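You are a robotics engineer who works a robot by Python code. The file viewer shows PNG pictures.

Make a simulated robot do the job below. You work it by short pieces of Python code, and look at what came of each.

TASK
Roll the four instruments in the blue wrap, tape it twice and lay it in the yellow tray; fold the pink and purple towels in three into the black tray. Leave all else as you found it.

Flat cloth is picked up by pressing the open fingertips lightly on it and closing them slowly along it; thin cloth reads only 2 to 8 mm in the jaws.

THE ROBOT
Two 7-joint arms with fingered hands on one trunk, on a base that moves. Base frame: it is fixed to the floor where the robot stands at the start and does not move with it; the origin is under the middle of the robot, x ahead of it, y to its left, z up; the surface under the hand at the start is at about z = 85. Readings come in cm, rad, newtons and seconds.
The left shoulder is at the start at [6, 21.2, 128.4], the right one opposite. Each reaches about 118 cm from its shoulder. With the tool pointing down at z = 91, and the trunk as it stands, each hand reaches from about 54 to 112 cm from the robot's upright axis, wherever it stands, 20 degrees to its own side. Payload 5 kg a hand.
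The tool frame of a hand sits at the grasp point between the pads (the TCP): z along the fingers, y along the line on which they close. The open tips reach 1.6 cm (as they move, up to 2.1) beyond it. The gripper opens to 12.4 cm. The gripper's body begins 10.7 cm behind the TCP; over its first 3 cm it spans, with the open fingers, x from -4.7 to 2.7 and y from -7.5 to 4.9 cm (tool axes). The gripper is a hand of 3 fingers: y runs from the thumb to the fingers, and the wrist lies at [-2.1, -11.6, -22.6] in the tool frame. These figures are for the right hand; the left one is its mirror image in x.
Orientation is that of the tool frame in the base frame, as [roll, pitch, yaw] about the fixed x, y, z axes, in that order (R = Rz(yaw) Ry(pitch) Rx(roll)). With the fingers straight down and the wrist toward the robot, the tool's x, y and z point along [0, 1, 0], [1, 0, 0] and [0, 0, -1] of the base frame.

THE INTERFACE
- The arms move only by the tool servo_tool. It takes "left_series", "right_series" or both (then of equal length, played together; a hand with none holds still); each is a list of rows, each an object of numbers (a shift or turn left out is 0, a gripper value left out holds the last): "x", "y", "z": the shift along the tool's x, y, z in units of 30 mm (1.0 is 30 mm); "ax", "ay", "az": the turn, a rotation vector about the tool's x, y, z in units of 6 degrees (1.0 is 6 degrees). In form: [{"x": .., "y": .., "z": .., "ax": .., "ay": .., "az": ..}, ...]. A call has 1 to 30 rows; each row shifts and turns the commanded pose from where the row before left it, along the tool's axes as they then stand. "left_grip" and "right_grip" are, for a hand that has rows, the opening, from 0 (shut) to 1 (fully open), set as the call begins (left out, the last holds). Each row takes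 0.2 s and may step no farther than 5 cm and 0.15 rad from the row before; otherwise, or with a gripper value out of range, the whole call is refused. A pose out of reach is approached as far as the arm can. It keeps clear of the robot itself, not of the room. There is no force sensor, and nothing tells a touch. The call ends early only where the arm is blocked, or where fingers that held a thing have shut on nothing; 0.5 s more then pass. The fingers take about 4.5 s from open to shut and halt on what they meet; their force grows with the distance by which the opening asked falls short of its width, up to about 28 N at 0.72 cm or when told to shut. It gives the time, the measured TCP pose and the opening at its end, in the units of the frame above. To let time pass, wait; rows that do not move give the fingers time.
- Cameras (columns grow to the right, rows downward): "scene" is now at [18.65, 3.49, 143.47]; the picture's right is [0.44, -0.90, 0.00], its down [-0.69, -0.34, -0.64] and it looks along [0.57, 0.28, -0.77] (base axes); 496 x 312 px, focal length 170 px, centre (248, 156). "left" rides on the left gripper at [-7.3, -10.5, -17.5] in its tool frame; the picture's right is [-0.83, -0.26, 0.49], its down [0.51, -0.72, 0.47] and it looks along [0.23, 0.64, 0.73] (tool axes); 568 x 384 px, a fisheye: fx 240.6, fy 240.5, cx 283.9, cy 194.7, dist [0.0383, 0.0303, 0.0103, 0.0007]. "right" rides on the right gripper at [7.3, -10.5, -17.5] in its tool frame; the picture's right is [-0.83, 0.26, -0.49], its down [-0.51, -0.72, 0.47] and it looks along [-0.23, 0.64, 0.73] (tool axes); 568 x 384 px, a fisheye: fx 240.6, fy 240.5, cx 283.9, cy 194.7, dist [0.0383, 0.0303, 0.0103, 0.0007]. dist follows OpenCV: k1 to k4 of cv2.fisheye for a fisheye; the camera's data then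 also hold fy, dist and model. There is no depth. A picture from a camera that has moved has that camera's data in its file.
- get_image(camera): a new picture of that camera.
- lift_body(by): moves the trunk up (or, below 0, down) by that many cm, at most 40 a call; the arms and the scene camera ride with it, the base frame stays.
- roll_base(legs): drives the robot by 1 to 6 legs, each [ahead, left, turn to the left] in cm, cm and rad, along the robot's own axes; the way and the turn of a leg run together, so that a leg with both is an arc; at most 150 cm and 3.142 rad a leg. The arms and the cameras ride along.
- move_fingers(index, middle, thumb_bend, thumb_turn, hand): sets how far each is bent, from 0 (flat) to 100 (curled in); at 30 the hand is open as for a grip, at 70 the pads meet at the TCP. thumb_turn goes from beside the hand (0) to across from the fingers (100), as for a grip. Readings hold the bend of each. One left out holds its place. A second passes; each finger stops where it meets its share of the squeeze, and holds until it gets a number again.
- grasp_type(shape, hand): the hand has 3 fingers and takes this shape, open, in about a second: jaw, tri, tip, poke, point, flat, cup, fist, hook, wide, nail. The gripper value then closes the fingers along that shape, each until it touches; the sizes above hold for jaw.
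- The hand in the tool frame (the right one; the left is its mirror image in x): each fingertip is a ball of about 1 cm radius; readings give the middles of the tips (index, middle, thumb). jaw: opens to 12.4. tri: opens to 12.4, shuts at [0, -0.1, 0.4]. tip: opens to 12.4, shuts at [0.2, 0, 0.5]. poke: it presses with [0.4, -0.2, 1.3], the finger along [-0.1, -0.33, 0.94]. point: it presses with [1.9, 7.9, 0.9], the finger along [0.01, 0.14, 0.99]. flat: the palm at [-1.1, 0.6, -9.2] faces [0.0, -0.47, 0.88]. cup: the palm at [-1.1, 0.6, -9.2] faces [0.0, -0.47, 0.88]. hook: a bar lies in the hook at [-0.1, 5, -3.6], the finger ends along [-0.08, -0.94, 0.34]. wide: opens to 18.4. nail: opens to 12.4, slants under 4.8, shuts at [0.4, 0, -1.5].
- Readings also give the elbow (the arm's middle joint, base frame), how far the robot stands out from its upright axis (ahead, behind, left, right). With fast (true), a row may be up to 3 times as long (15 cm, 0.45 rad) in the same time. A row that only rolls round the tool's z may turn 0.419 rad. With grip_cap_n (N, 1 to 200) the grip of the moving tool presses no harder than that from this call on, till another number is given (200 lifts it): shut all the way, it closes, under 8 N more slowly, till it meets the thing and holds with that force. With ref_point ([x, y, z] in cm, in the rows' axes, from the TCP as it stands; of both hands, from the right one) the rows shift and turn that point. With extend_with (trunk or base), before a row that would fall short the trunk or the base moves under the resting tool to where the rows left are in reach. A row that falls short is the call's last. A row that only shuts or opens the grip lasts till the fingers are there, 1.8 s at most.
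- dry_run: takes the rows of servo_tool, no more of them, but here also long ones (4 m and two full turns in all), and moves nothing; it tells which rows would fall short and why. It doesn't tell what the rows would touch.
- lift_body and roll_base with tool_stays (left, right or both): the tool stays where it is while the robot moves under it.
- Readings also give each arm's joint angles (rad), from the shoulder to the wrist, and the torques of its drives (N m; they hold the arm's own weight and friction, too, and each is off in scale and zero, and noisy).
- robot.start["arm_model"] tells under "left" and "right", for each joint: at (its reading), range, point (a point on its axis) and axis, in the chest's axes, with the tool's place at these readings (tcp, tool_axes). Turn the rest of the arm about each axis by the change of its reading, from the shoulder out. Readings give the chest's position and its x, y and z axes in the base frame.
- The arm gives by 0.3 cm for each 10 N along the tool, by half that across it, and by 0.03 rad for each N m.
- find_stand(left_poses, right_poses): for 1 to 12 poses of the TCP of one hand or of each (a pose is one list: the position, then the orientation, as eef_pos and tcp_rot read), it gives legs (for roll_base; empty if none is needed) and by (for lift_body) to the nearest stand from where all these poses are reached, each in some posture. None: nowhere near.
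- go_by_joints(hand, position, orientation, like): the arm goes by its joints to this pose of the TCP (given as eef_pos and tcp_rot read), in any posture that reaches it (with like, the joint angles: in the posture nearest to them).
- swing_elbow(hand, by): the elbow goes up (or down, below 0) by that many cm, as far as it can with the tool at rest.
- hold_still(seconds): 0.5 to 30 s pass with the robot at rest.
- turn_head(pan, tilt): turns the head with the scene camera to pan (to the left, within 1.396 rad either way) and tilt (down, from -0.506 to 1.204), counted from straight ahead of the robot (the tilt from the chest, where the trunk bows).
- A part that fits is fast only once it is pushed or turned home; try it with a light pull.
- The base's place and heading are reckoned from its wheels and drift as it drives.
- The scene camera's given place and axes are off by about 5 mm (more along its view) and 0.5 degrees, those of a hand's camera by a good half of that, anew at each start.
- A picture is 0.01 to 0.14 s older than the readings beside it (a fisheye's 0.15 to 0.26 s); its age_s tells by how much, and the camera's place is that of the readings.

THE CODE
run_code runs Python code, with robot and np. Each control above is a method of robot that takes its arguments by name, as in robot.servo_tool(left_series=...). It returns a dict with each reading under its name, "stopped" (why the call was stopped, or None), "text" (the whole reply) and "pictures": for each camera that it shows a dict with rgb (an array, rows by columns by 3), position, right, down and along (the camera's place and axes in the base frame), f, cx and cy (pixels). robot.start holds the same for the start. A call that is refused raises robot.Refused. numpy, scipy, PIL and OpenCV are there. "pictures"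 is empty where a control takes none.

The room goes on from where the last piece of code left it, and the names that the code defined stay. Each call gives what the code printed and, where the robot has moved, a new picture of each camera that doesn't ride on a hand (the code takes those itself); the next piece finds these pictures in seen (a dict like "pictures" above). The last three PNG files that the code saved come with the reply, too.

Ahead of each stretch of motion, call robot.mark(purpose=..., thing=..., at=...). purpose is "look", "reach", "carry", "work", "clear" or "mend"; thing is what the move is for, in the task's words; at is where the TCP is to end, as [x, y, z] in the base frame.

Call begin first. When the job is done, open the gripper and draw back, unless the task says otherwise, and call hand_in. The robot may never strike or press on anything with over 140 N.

Request:
begin()

```text
The code runs in /workdir/runs/start0.
time: 0.0
left_eef_pos: [57.65, 56.04, 105.7]
left_tcp_rot: [3.14, -0.003, 1.574]
left_gripper_width: 12.36
left_shape: jaw
left_bend: [30.0, 30.0, 30.0, 97.0]
left_fingertips: [[-0.92, 7.04, 0.44], [1.57, 7.1, 0.57], [-0.05, -7.13, 0.21]]
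left_joint angles: [0.454, 0.941, 0.461, 2.039, 1.011, -1.611, 0.131]
left_joint torques: [17.31, 34.96, 13.8, 6.8, 0.11, 1.1, 0.36]
left_elbow: [10.59, 60.81, 101.8]
right_eef_pos: [67.47, 1.4, 114.09]
right_tcp_rot: [-3.136, -0.003, 1.574]
right_gripper_width: 12.38
right_shape: jaw
right_bend: [30.0, 30.0, 30.0, 97.0]
right_fingertips: [[0.87, 7.09, 0.38], [-1.62, 7.18, 0.49], [-0.02, -7.23, 0.24]]
right_joint angles: [1.918, 0.555, -1.325, 2.033, 0.986, -1.684, 1.368]
right_joint torques: [44.25, -0.3, 18.35, -1.24, -1.86, 0.25, 0.34]
right_elbow: [48.5, -43.4, 127.01]
trunk travel left (down, up): [-47.5, 8.9]
robot x, y, heading: [-0.08, 0.11, -0.002]
stands out: [77.0, 26.0, 69.0, 52.0]
chest position: [4.15, 0.01, 129.23]
chest axes: [[0.9208, -0.0001, -0.39], [0.0001, 1.0, 0.0], [0.39, 0.0, 0.9208]]
head pan, tilt: [0.459, 0.883]
at 0 s; pictures: scene
```

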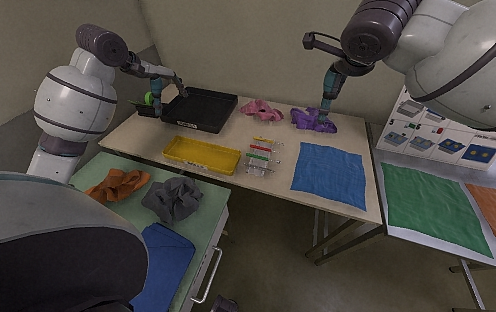

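```python
from PIL import Image
import json, cv2
def save(p, name, s=3):
    im=Image.fromarray(p['rgb']); im=im.resize((im.width*s,im.height*s),Image.BICUBIC); im.save(name)
pics={}
for c in ['scene','left','right']:
    r=robot.get_image(camera=c)
    pics[c]=r['pictures'][c]
    print(c,{k:v for k,v in pics[c].items() if k!='rgb'})
    save(pics[c],c+'0.png',3 if c=='scene' else 2)
print({k:v for k,v in robot.start.items() if k not in('pictures','text')})
```

```text
scene {'position': array([ 18.65,   3.49, 143.47]), 'right': array([ 0.4429, -0.8966,  0.    ]), 'down': array([-0.6926, -0.3422, -0.635 ]), 'along': array([ 0.5693,  0.2813, -0.7725]), 'f': 169.9, 'cx': 248.0, 'cy': 156.0, 'age_s': 0.045}
left {'position': array([ 47.13,  48.6 , 123.12]), 'right': array([-0.2575, -0.829 , -0.4964]), 'down': array([-0.7231,  0.506 , -0.4702]), 'along': array([ 0.641 ,  0.2378, -0.7298]), 'f': 240.6, 'cx': 283.9, 'cy': 194.7, 'fy': 240.5, 'dist': array([0.0383, 0.0303, 0.0103, 0.0007]), 'model': 'fisheye', 'age_s': 0.253}
right {'position': array([ 56.94,   8.65, 131.66]), 'right': array([ 0.2667, -0.8315,  0.4874]), 'down': array([-0.7224, -0.5072, -0.47  ]), 'along': array([ 0.638 , -0.2267, -0.7359]), 'f': 240.6, 'cx': 283.9, 'cy': 194.7, 'fy': 240.5, 'dist': array([0.0383, 0.0303, 0.0103, 0.0007]), 'model': 'fisheye', 'age_s': 0.234}
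{'stopped': None, 'time': 0.0, 'left_eef_pos': [57.65, 56.04, 105.7], 'left_tcp_rot': [3.14, -0.003, 1.574], 'left_gripper_width': 12.36, 'left_shape': 'jaw', 'left_bend': [30.0, 30.0, 30.0, 97.0], 'left_fingertips': [[-0.92, 7.04, 0.44], [1.57, 7.1, 0.57], [-0.05, -7.13, 0.21]], 'left_joint angles': [0.454, 0.941, 0.461, 2.039, 1.011, -1.611, 0.131], 'left_joint torques': [17.31, 34.96, 13.8, 6.8, 0.11, 1.1, 0.36], 'left_elbow': [10.59, 60.81, 101.8], 'right_eef_pos': [67.47, 1.4, 114.09], 'right_tcp_rot': [-3.136, -0.003, 1.574], 'right_gripper_width': 12.38, 'right_shape': 'jaw', 'right_bend': [30.0, 30.0, 30.0, 97.0], 'right_fingertips': [[0.87, 7.09, 0.38], [-1.62, 7.18, 0.49], [-0.02, -7.23, 0.24]], 'right_joint angles': [1.918, 0.555, -1.325, 2.033, 0.986, -1.684, 1.368], 'right_joint torques': [44.25, -0.3, 18.35, -1.24, -1.86, 0.25, 0.34], 'right_elbow': [48.5, -43.4, 127.01], 'trunk travel left (down, up)': [-47.5, 8.9], 'robot x, y, heading': [-0.08, 0.11, -0.002], 'stands out': [77.0, 26.0, 69.0, 52.0], 'chest position': [4.15, 0.01, 129.23], 'chest axes': [[0.9208, -0.0001, -0.39], [0.0001, 1.0, 0.0], [0.39, 0.0, 0.9208]], 'head pan, tilt': [0.459, 0.883], 'arm_model': {'left': {'at': [0.45326, 0.94073, 0.46147, 2.0382, 1.00985, -1.61007, 0.13142], 'range': [[-1.15192, 2.96706], [-0.40143, 2.56563], [-2.56563, 2.56563], [0.03491, 2.51327], [-2.86234, 2.86234], [-2.00713, 2.00713], [-3.00197, 3.00197]], 'point': [[2.0, 12.79, 0.0], [2.0, 21.17, 0.0], [5.7, 32.77, -7.6], [16.67, 60.77, -22.77], [25.07, 61.95, -10.91], [38.93, 58.05, 15.44], [43.7, 58.08, 12.69]], 'axis': [[0.0, -1.0, 0.0], [0.899, 0.0, 0.438], [-0.2581, -0.8079, 0.5297], [0.7172, -0.5276, -0.4553], [-0.4617, 0.1297, -0.8775], [-0.0605, -0.9915, -0.1148], [-0.8662, -0.005, 0.4997]], 'slides': [False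, False, False, False, False, False, False], 'tcp': [58.42, 56.04, -0.79], 'tool_axes': [[-0.005, 1.0, 0.0013], [0.9204, 0.0041, 0.391], [0.391, 0.0031, -0.9204]]}, 'right': {'at': [1.91742, 0.55484, -1.32453, 2.03313, 0.98559, -1.68442, 1.36799], 'range': [[-1.15192, 2.96706], [-0.40143, 2.56563], [-2.56563, 2.56563], [0.03491, 2.51327], [-2.86234, 2.86234], [-2.00713, 2.00713], [-3.00197, 3.00197]], 'point': [[2.0, -12.8, 0.0], [2.0, -21.17, 0.0], [13.47, -28.73, 4.14], [41.67, -43.41, 15.26], [44.87, -30.04, 20.11], [44.85, -0.83, 27.07], [49.6, -0.81, 24.29]], 'axis': [[0.0, -1.0, 0.0], [0.3397, 0.0, -0.9405], [0.7994, -0.5268, 0.2888], [-0.4503, -0.2073, 0.8685], [-0.0007, 0.9728, 0.2318], [0.4956, -0.201, 0.845], [0.863, 0.0045, -0.5052]], 'slides': [False, False, False, False, False, False, False], 'tcp': [64.21, 1.41, 10.72], 'tool_axes': [[-0.0041, 1.0, 0.0019], [0.9228, 0.0031, 0.3852], [0.3852, 0.0033, -0.9228]]}}}
at 0 s; pictures: scene0.png, left0.png, right0.png
```

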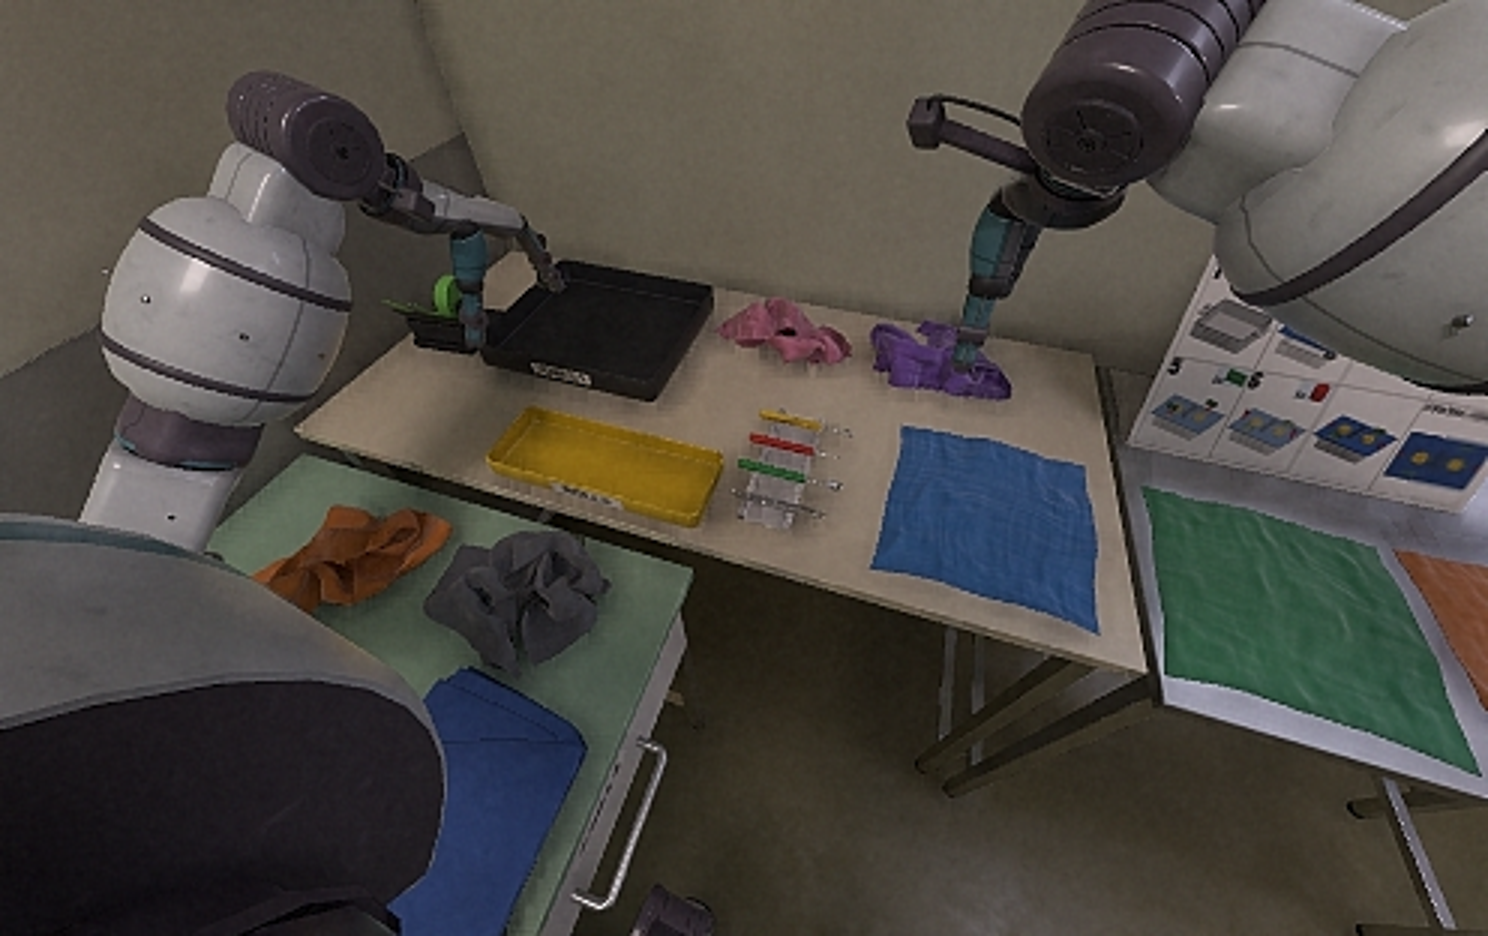

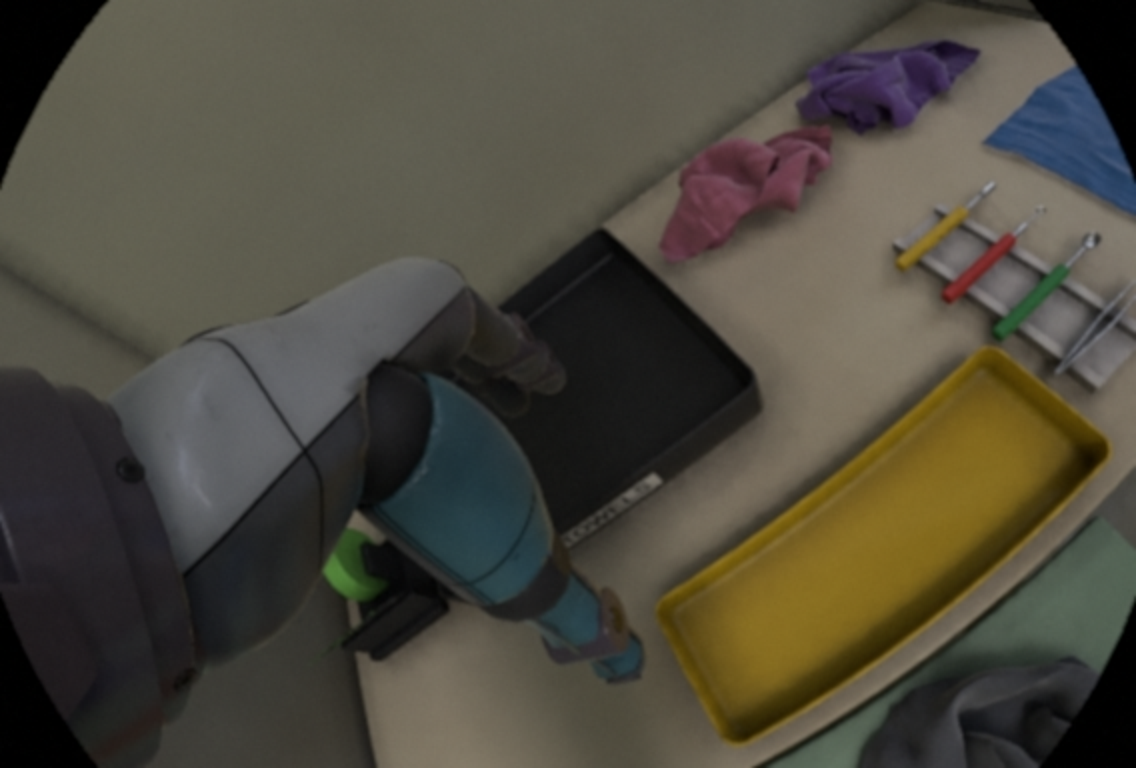

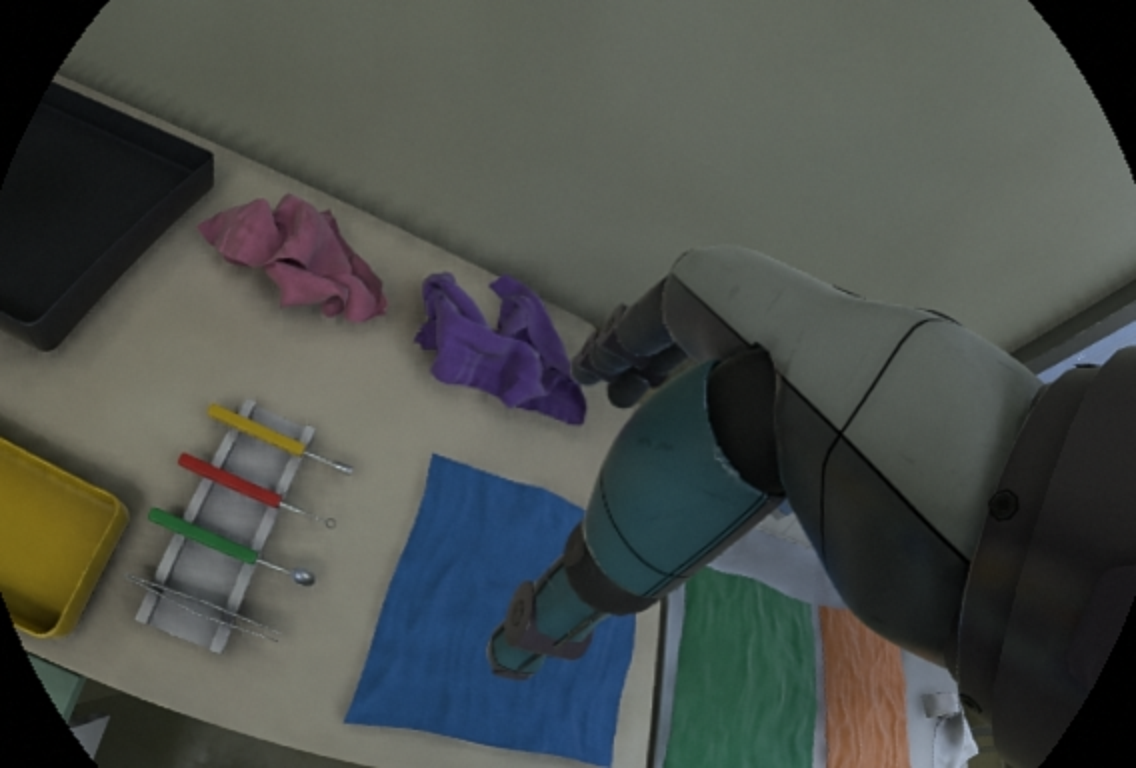

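```python
from scipy.spatial.transform import Rotation as Rot
from PIL import ImageDraw
def ray(p,u,v):
    u=np.asarray(u,float); v=np.asarray(v,float)
    if p.get('model')=='fisheye':
        x=(u-p['cx'])/p['f']; y=(v-p['cy'])/p['fy']
        td=np.hypot(x,y); th=td.copy(); k=p['dist']
        for _ in range(20):
            t2=th*th
            f=th*(1+k[0]*t2+k[1]*t2**2+k[2]*t2**3+k[3]*t2**4)-td
            df=1+3*k[0]*t2+5*k[1]*t2**2+7*k[2]*t2**3+9*k[3]*t2**4
            th=th-f/df
        s=np.sin(th)/np.maximum(td,1e-9)
        d=(x*s)[...,None]*p['right']+(y*s)[...,None]*p['down']+np.cos(th)[...,None]*p['along']
    else:
        x=(u-p['cx'])/p['f']; y=(v-p['cy'])/p['f']
        d=x[...,None]*p['right']+y[...,None]*p['down']+p['along']
        d=d/np.linalg.norm(d,axis=-1,keepdims=True)
    return d
def hit(p,u,v,z=85.0):
    d=ray(p,u,v); t=(z-p['position'][2])/d[...,2]
    return p['position']+d*t[...,None]
def proj(p,P):
    P=np.asarray(P,float)-p['position']
    X=P@p['right'];Y=P@p['down'];Z=P@p['along']
    if p.get('model')=='fisheye':
        r=np.hypot(X,Y); th=np.arctan2(r,Z); k=p['dist']; t2=th*th
        td=th*(1+k[0]*t2+k[1]*t2**2+k[2]*t2**3+k[3]*t2**4)
        s=td/np.maximum(r,1e-9)
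        return np.stack([p['cx']+p['f']*X*s,p['cy']+p['fy']*Y*s],-1)
    Z=np.where(Z>1e-6,Z,1e-6)
    return np.stack([p['cx']+p['f']*X/Z,p['cy']+p['f']*Y/Z],-1)
def tri(obs):
    A=np.zeros((3,3));b=np.zeros(3)
    for p,u,v in obs:
        d=ray(p,u,v);M=np.eye(3)-np.outer(d,d);A+=M;b+=M@p['position']
    X=np.linalg.solve(A,b)
    res=[np.linalg.norm(np.cross(X-p['position'],ray(p,u,v))) for p,u,v in obs]
    return X.round(2),np.round(res,2)
def top(p,x0,x1,y0,y1,z=85.0,s=10,name=None,grid=10,gain=1.0):
    # picture: up = +x, left = +y
    xs=x1-(np.arange(int((x1-x0)*s))+.5)/s; ys=y1-(np.arange(int((y1-y0)*s))+.5)/s
    X,Y=np.meshgrid(xs,ys,indexing='ij')
    uv=proj(p,np.stack([X,Y,np.full_like(X,z)],-1)).astype(np.float32)
    im=cv2.remap(p['rgb'],uv[...,0],uv[...,1],cv2.INTER_CUBIC)
    im=np.clip(im*gain,0,255).astype(np.uint8) if gain!=1 else im
    if name:
        I=Image.fromarray(im);D=ImageDraw.Draw(I,'RGBA')
        if grid:
            for x in range(int(np.ceil(x0/grid))*grid,int(x1)+1,grid):
                D.line([(0,(x1-x)*s),(I.width,(x1-x)*s)],fill=(255,255,255,70));D.text((2,(x1-x)*s+1),str(x),fill=(255,255,0,255))
            for y in range(int(np.ceil(y0/grid))*grid,int(y1)+1,grid):
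                D.line([((y1-y)*s,0),((y1-y)*s,I.height)],fill=(255,255,255,70));D.text(((y1-y)*s+2,2),str(y),fill=(255,255,0,255))
        I.save(name)
    return im
def crop(p,u0,v0,u1,v1,s,name,gain=1.0,grid=20):
    im=np.clip(p['rgb'][v0:v1,u0:u1].astype(float)*gain,0,255).astype(np.uint8)
    I=Image.fromarray(im).resize(((u1-u0)*s,(v1-v0)*s),Image.BICUBIC);D=ImageDraw.Draw(I,'RGBA')
    if grid:
        for u in range((u0//grid+1)*grid,u1,grid):
            D.line([((u-u0+.5)*s,0),((u-u0+.5)*s,8)],fill=(255,255,0,255));D.text(((u-u0+.5)*s+2,8),str(u),fill=(255,255,0,255))
        for v in range((v0//grid+1)*grid,v1,grid):
            D.line([(0,(v-v0+.5)*s),(8,(v-v0+.5)*s)],fill=(255,255,0,255));D.text((10,(v-v0+.5)*s-4),str(v),fill=(255,255,0,255))
    I.save(name)
P0=pics
for c in pics: top(pics[c],20,120,-50,110,name='t_'+c+'.png',s=8,gain=1.3)
```

```text
at 0 s; pictures: t_scene.png, t_left.png, t_right.png
```

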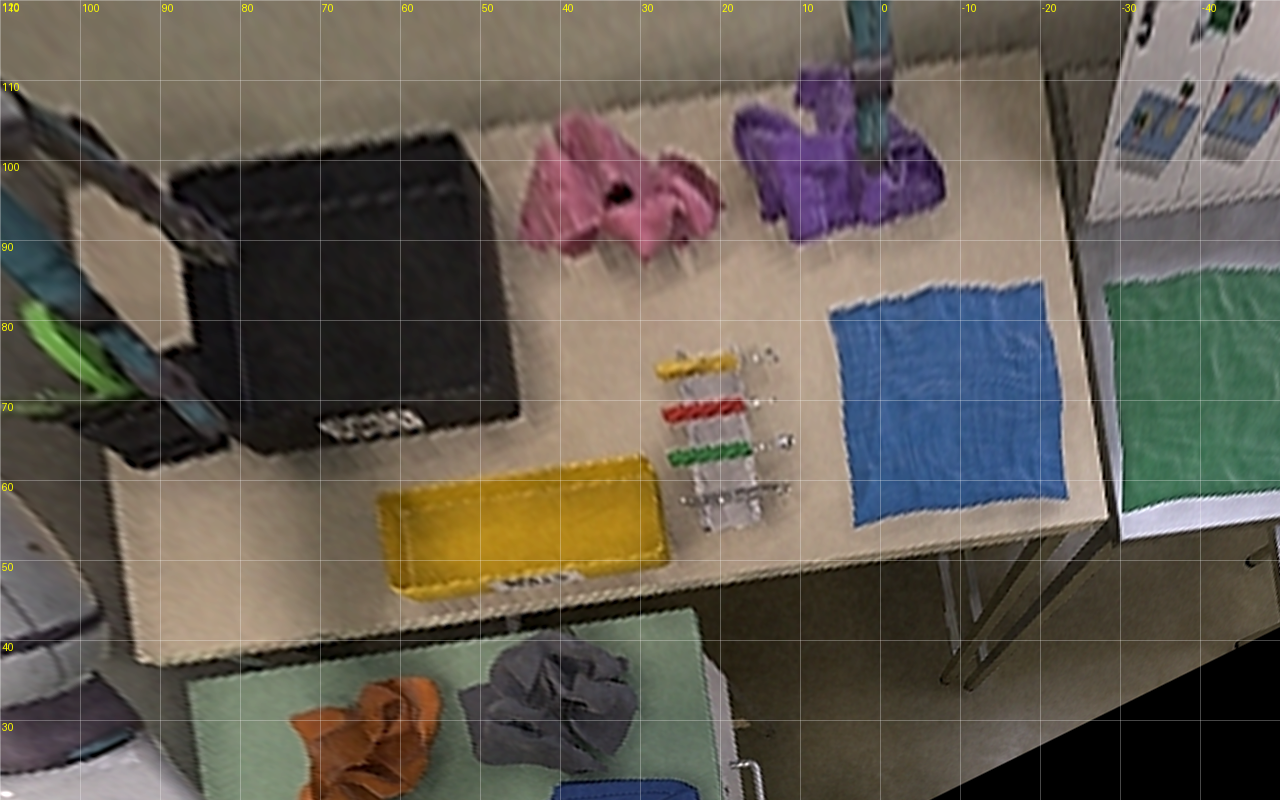

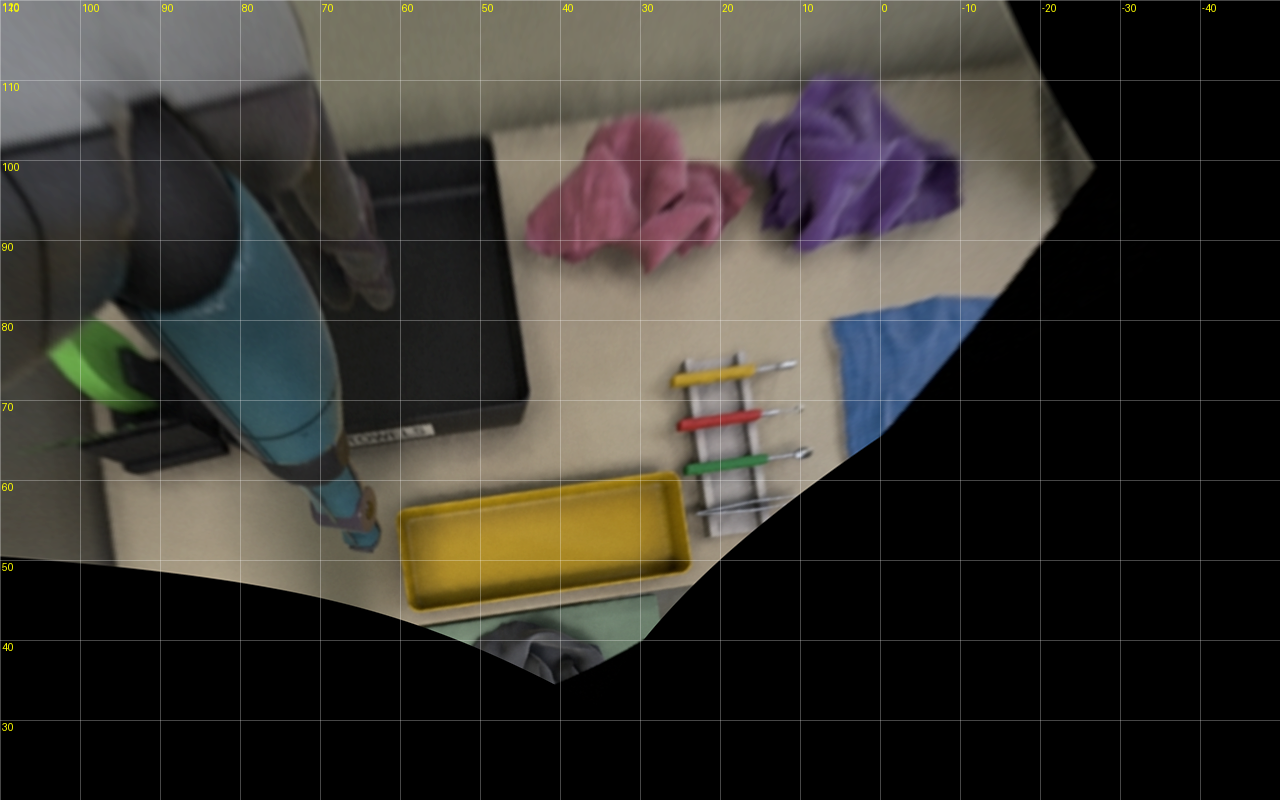

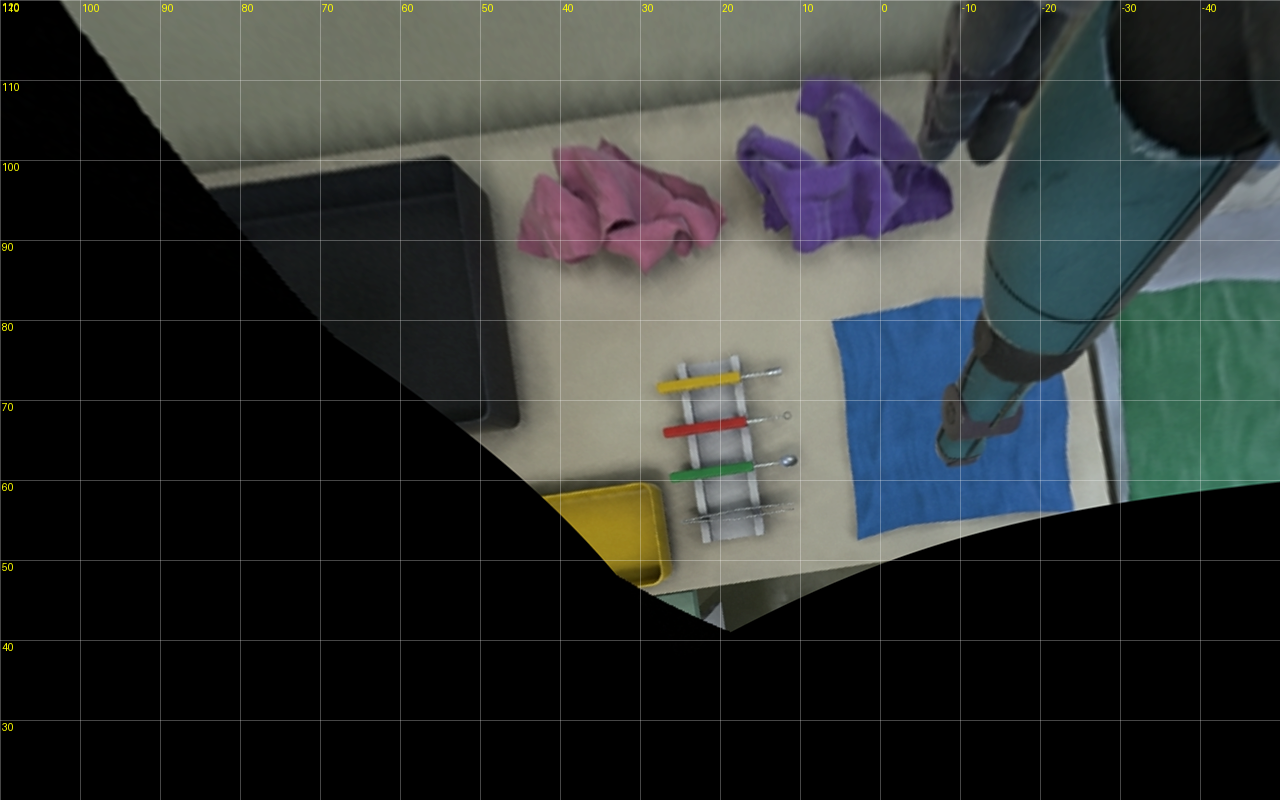

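```python
crop(P0['scene'],110,70,190,130,12,'a.png',1.8,10)
crop(P0['left'],140,240,260,350,8,'b.png',2.0,10)
crop(P0['right'],50,185,200,340,7,'c.png',1.4,10)
```

```text
at 0 s; pictures: a.png, b.png, c.png
```

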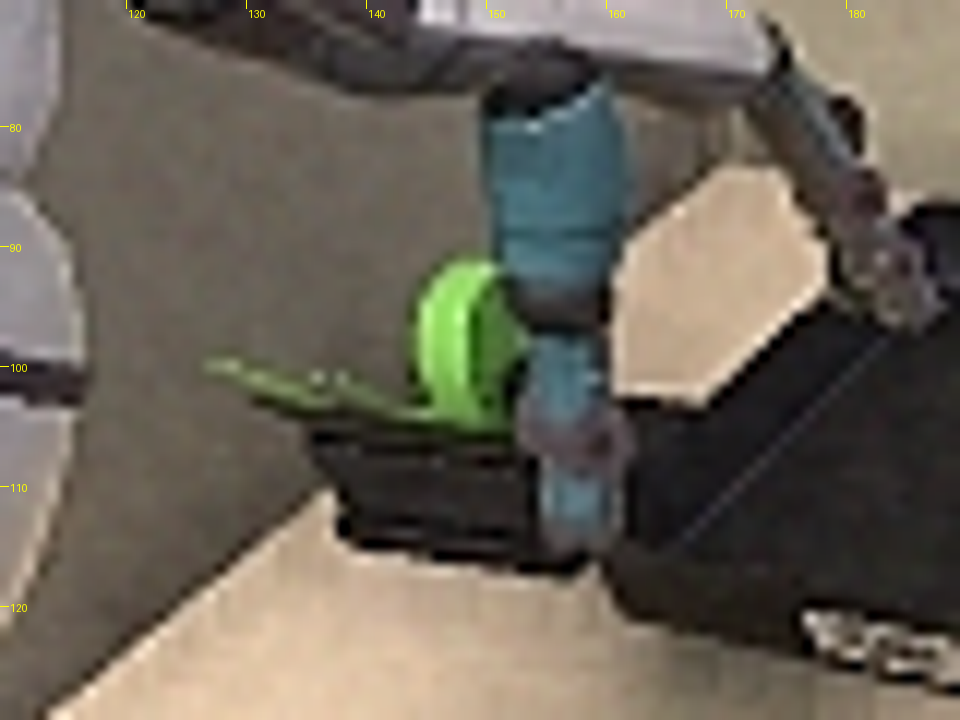

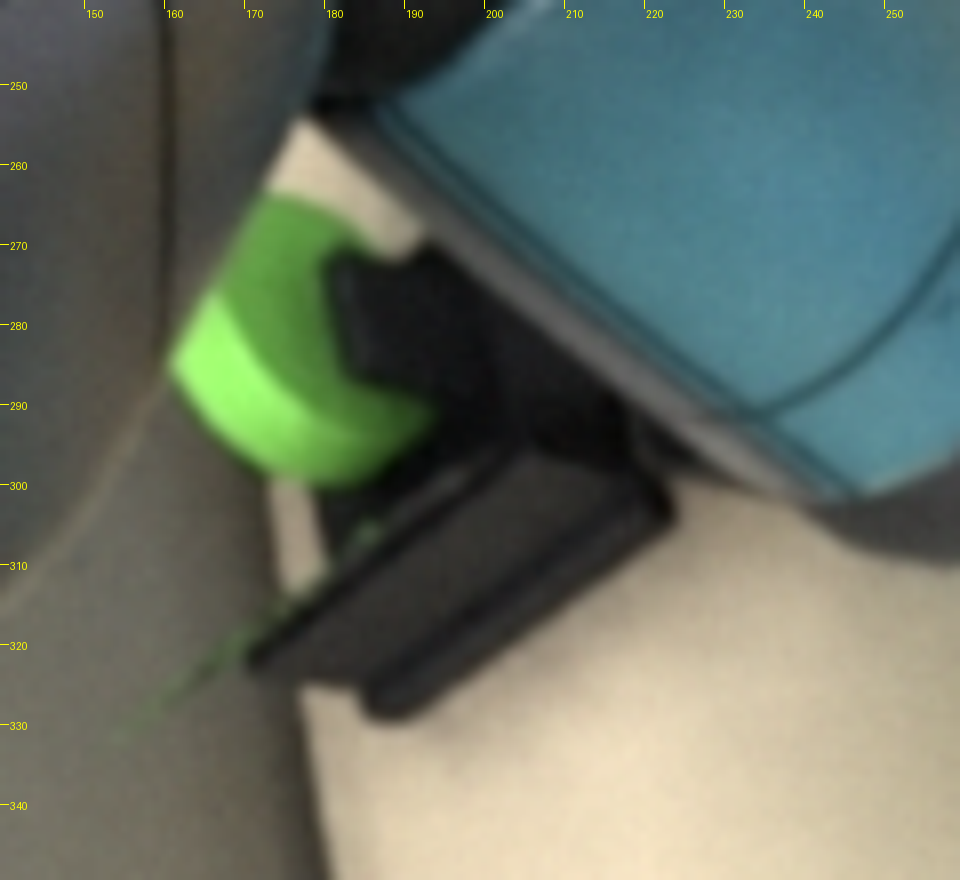

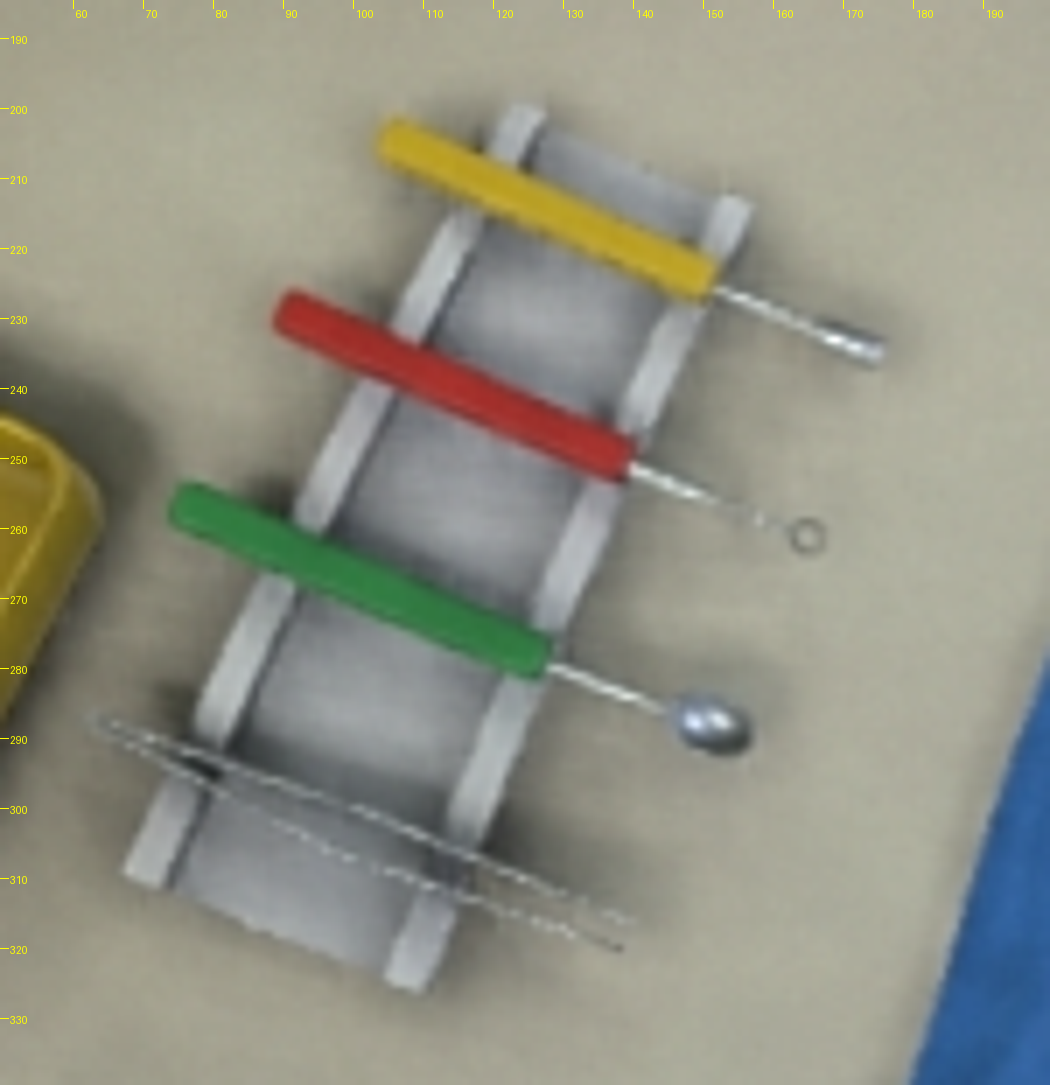

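```python
S,L,R=P0['scene'],P0['left'],P0['right']
print('strip end',tri([(S,127,99.7),(L,154,332)]))
print('strip other',tri([(S,145,104),(L,186,305)]))
print('bar top left',tri([(S,130,102.5),(L,170,322.5)]))
print('base corner',tri([(S,138.5,114),(L,187,329)]))
print('base corner r',tri([(S,157.5,117),(L,224,305)]))
crop(L,430,75,568,210,8,'a.png',1.6,10)
crop(S,235,125,295,185,16,'b.png',1.3,10)
crop(S,365,80,496,175,9,'c.png',1.6,10)
```

```text
strip end (array([57.71, 87.04, 98.12]), array([0.09, 0.09]))
strip other (array([61.83, 81.82, 94.81]), array([0.05, 0.05]))
bar top left (array([59.19, 87.24, 95.35]), array([0.89, 0.89]))
base corner (array([60.66, 91.34, 86.58]), array([0.41, 0.41]))
base corner r (array([62.68, 79.25, 87.07]), array([0.46, 0.46]))
at 0 s; pictures: a.png, b.png, c.png
```

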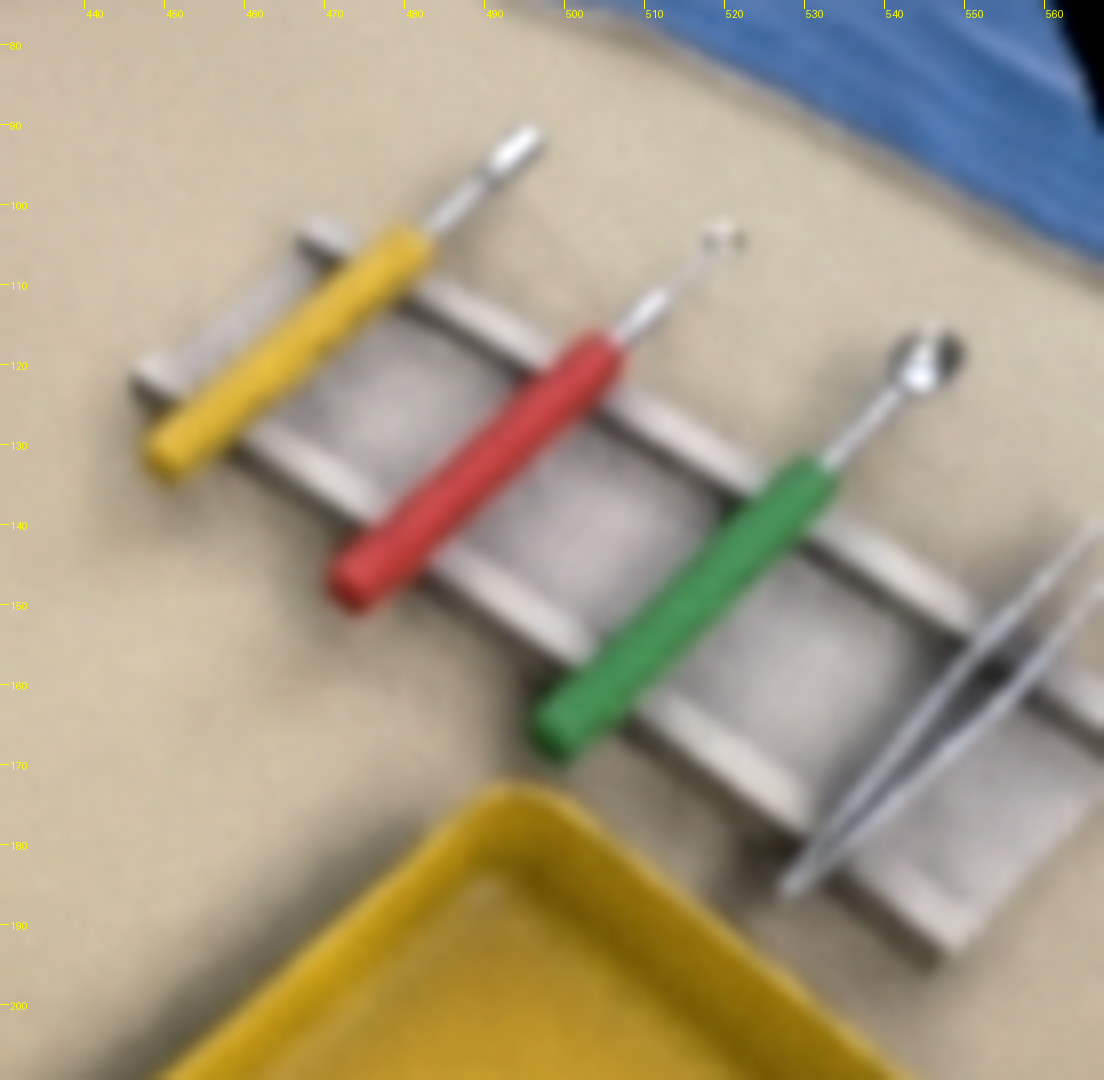

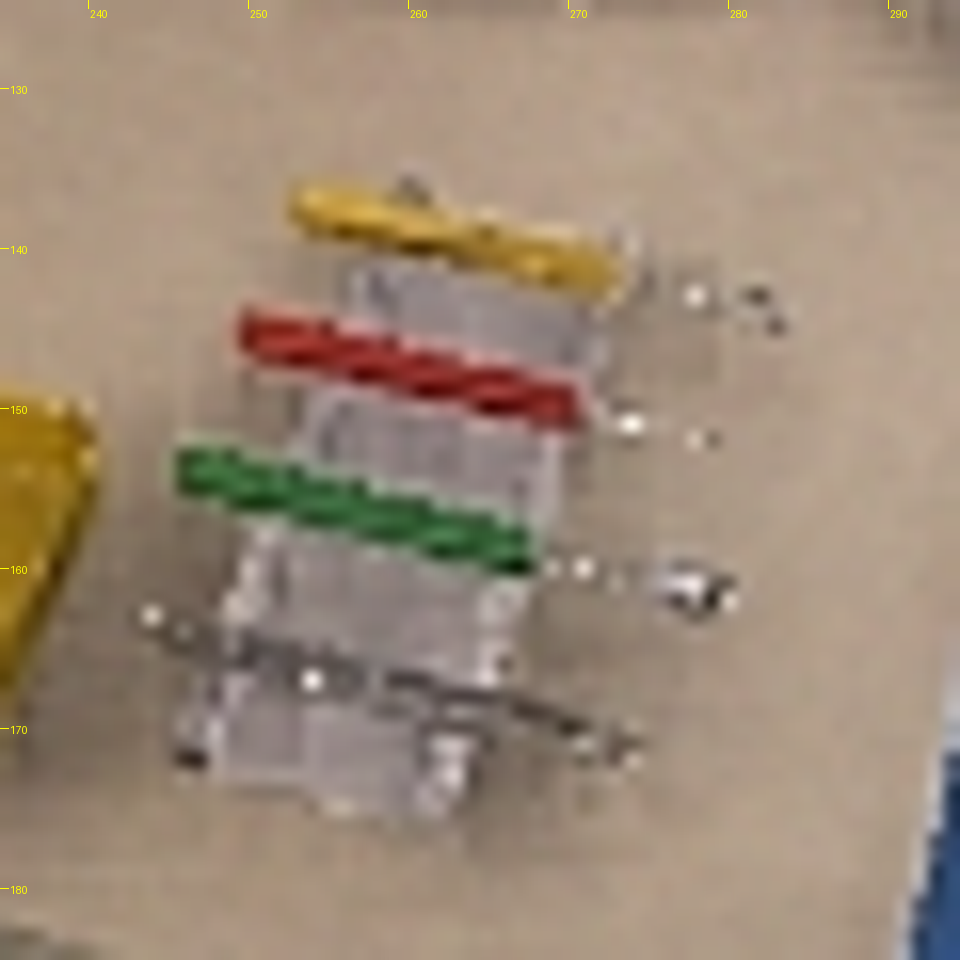

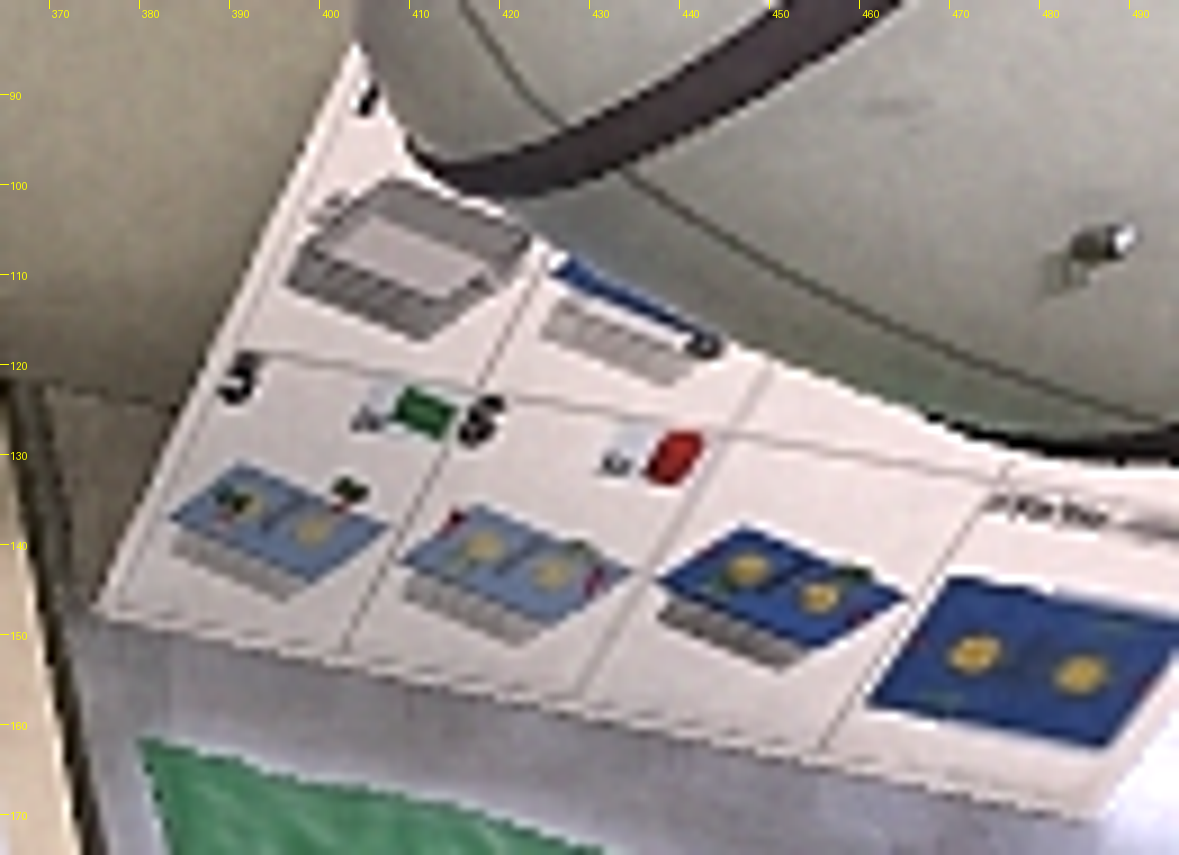

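```python
def cp(u0,v0,s): return lambda x,y:(u0+x/s-.5,v0+y/s-.5)
fl=cp(430,75,8); fr=cp(50,185,7); fs=cp(235,125,16)
pts={
'yel butt':[(L,*fl(168,458)),(R,*fr(385,138))],
'yel neck':[(L,*fl(422,240)),(R,*fr(710,283))],
'yel tip':[(L,*fl(535,130)),(R,*fr(883,354))],
'red butt':[(L,*fl(352,588)),(R,*fr(283,309))],
'red neck':[(L,*fl(612,345)),(R,*fr(628,465))],
'red ring':[(L,*fl(722,240)),(R,*fr(807,536))],
'grn butt':[(L,*fl(557,735)),(R,*fr(178,501))],
'grn neck':[(L,*fl(822,468)),(R,*fr(546,662))],
'grn spoon':[(L,*fl(927,362)),(R,*fr(712,724))],
'twz butt':[(L,*fl(788,888)),(R,*fr(90,718))],
'rail L far':[(L,*fl(145,370)),(R,*fr(527,107))],
'rail R far':[(L,*fl(312,230)),(R,*fr(737,202))],
'rail L near':[(L,*fl(952,940)),(R,*fr(145,877))],
'wrap FL':[(L,492.5,71),(R,216.3,226.5)],
}
for k,v in pts.items(): print(k,tri(v))
print('twz tips',hit(R,*fr(635,920),86.8),hit(R,*fr(622,947),86.8))
crop(R,160,215,330,384,6,'a.png',1.4,10)
crop(S,280,130,390,230,9,'b.png',1.3,10)
```

```text
yel butt (array([70.82, 26.86, 87.09]), array([0.08, 0.08]))
yel neck (array([72.37, 17.24, 86.75]), array([0.07, 0.07]))
yel tip (array([73.23, 12.23, 86.74]), array([0.14, 0.14]))
red butt (array([65.56, 26.16, 87.06]), array([0.11, 0.11]))
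red neck (array([67.05, 16.46, 86.77]), array([0.17, 0.17]))
red ring (array([67.9 , 11.58, 86.42]), array([0.19, 0.19]))
grn butt (array([60.25, 25.37, 87.13]), array([0.16, 0.16]))
grn neck (array([61.75, 15.65, 86.8 ]), array([0.22, 0.22]))
grn spoon (array([62.4 , 11.36, 86.7 ]), array([0.18, 0.18]))
twz butt (array([55.07, 24.13, 87.14]), array([0.25, 0.25]))
rail L far (array([74.19, 24.65, 85.83]), array([0.03, 0.03]))
rail R far (array([75.18, 18.1 , 85.69]), array([0.04, 0.04]))
rail L near (array([52.68, 21.43, 85.82]), array([0.3, 0.3]))
wrap FL (array([79.81,  5.89, 84.99]), array([0.07, 0.07]))
twz tips [57.15439096 10.7388875  86.8       ] [56.45023671 10.71972988 86.8       ]
at 0 s; pictures: a.png, b.png
```

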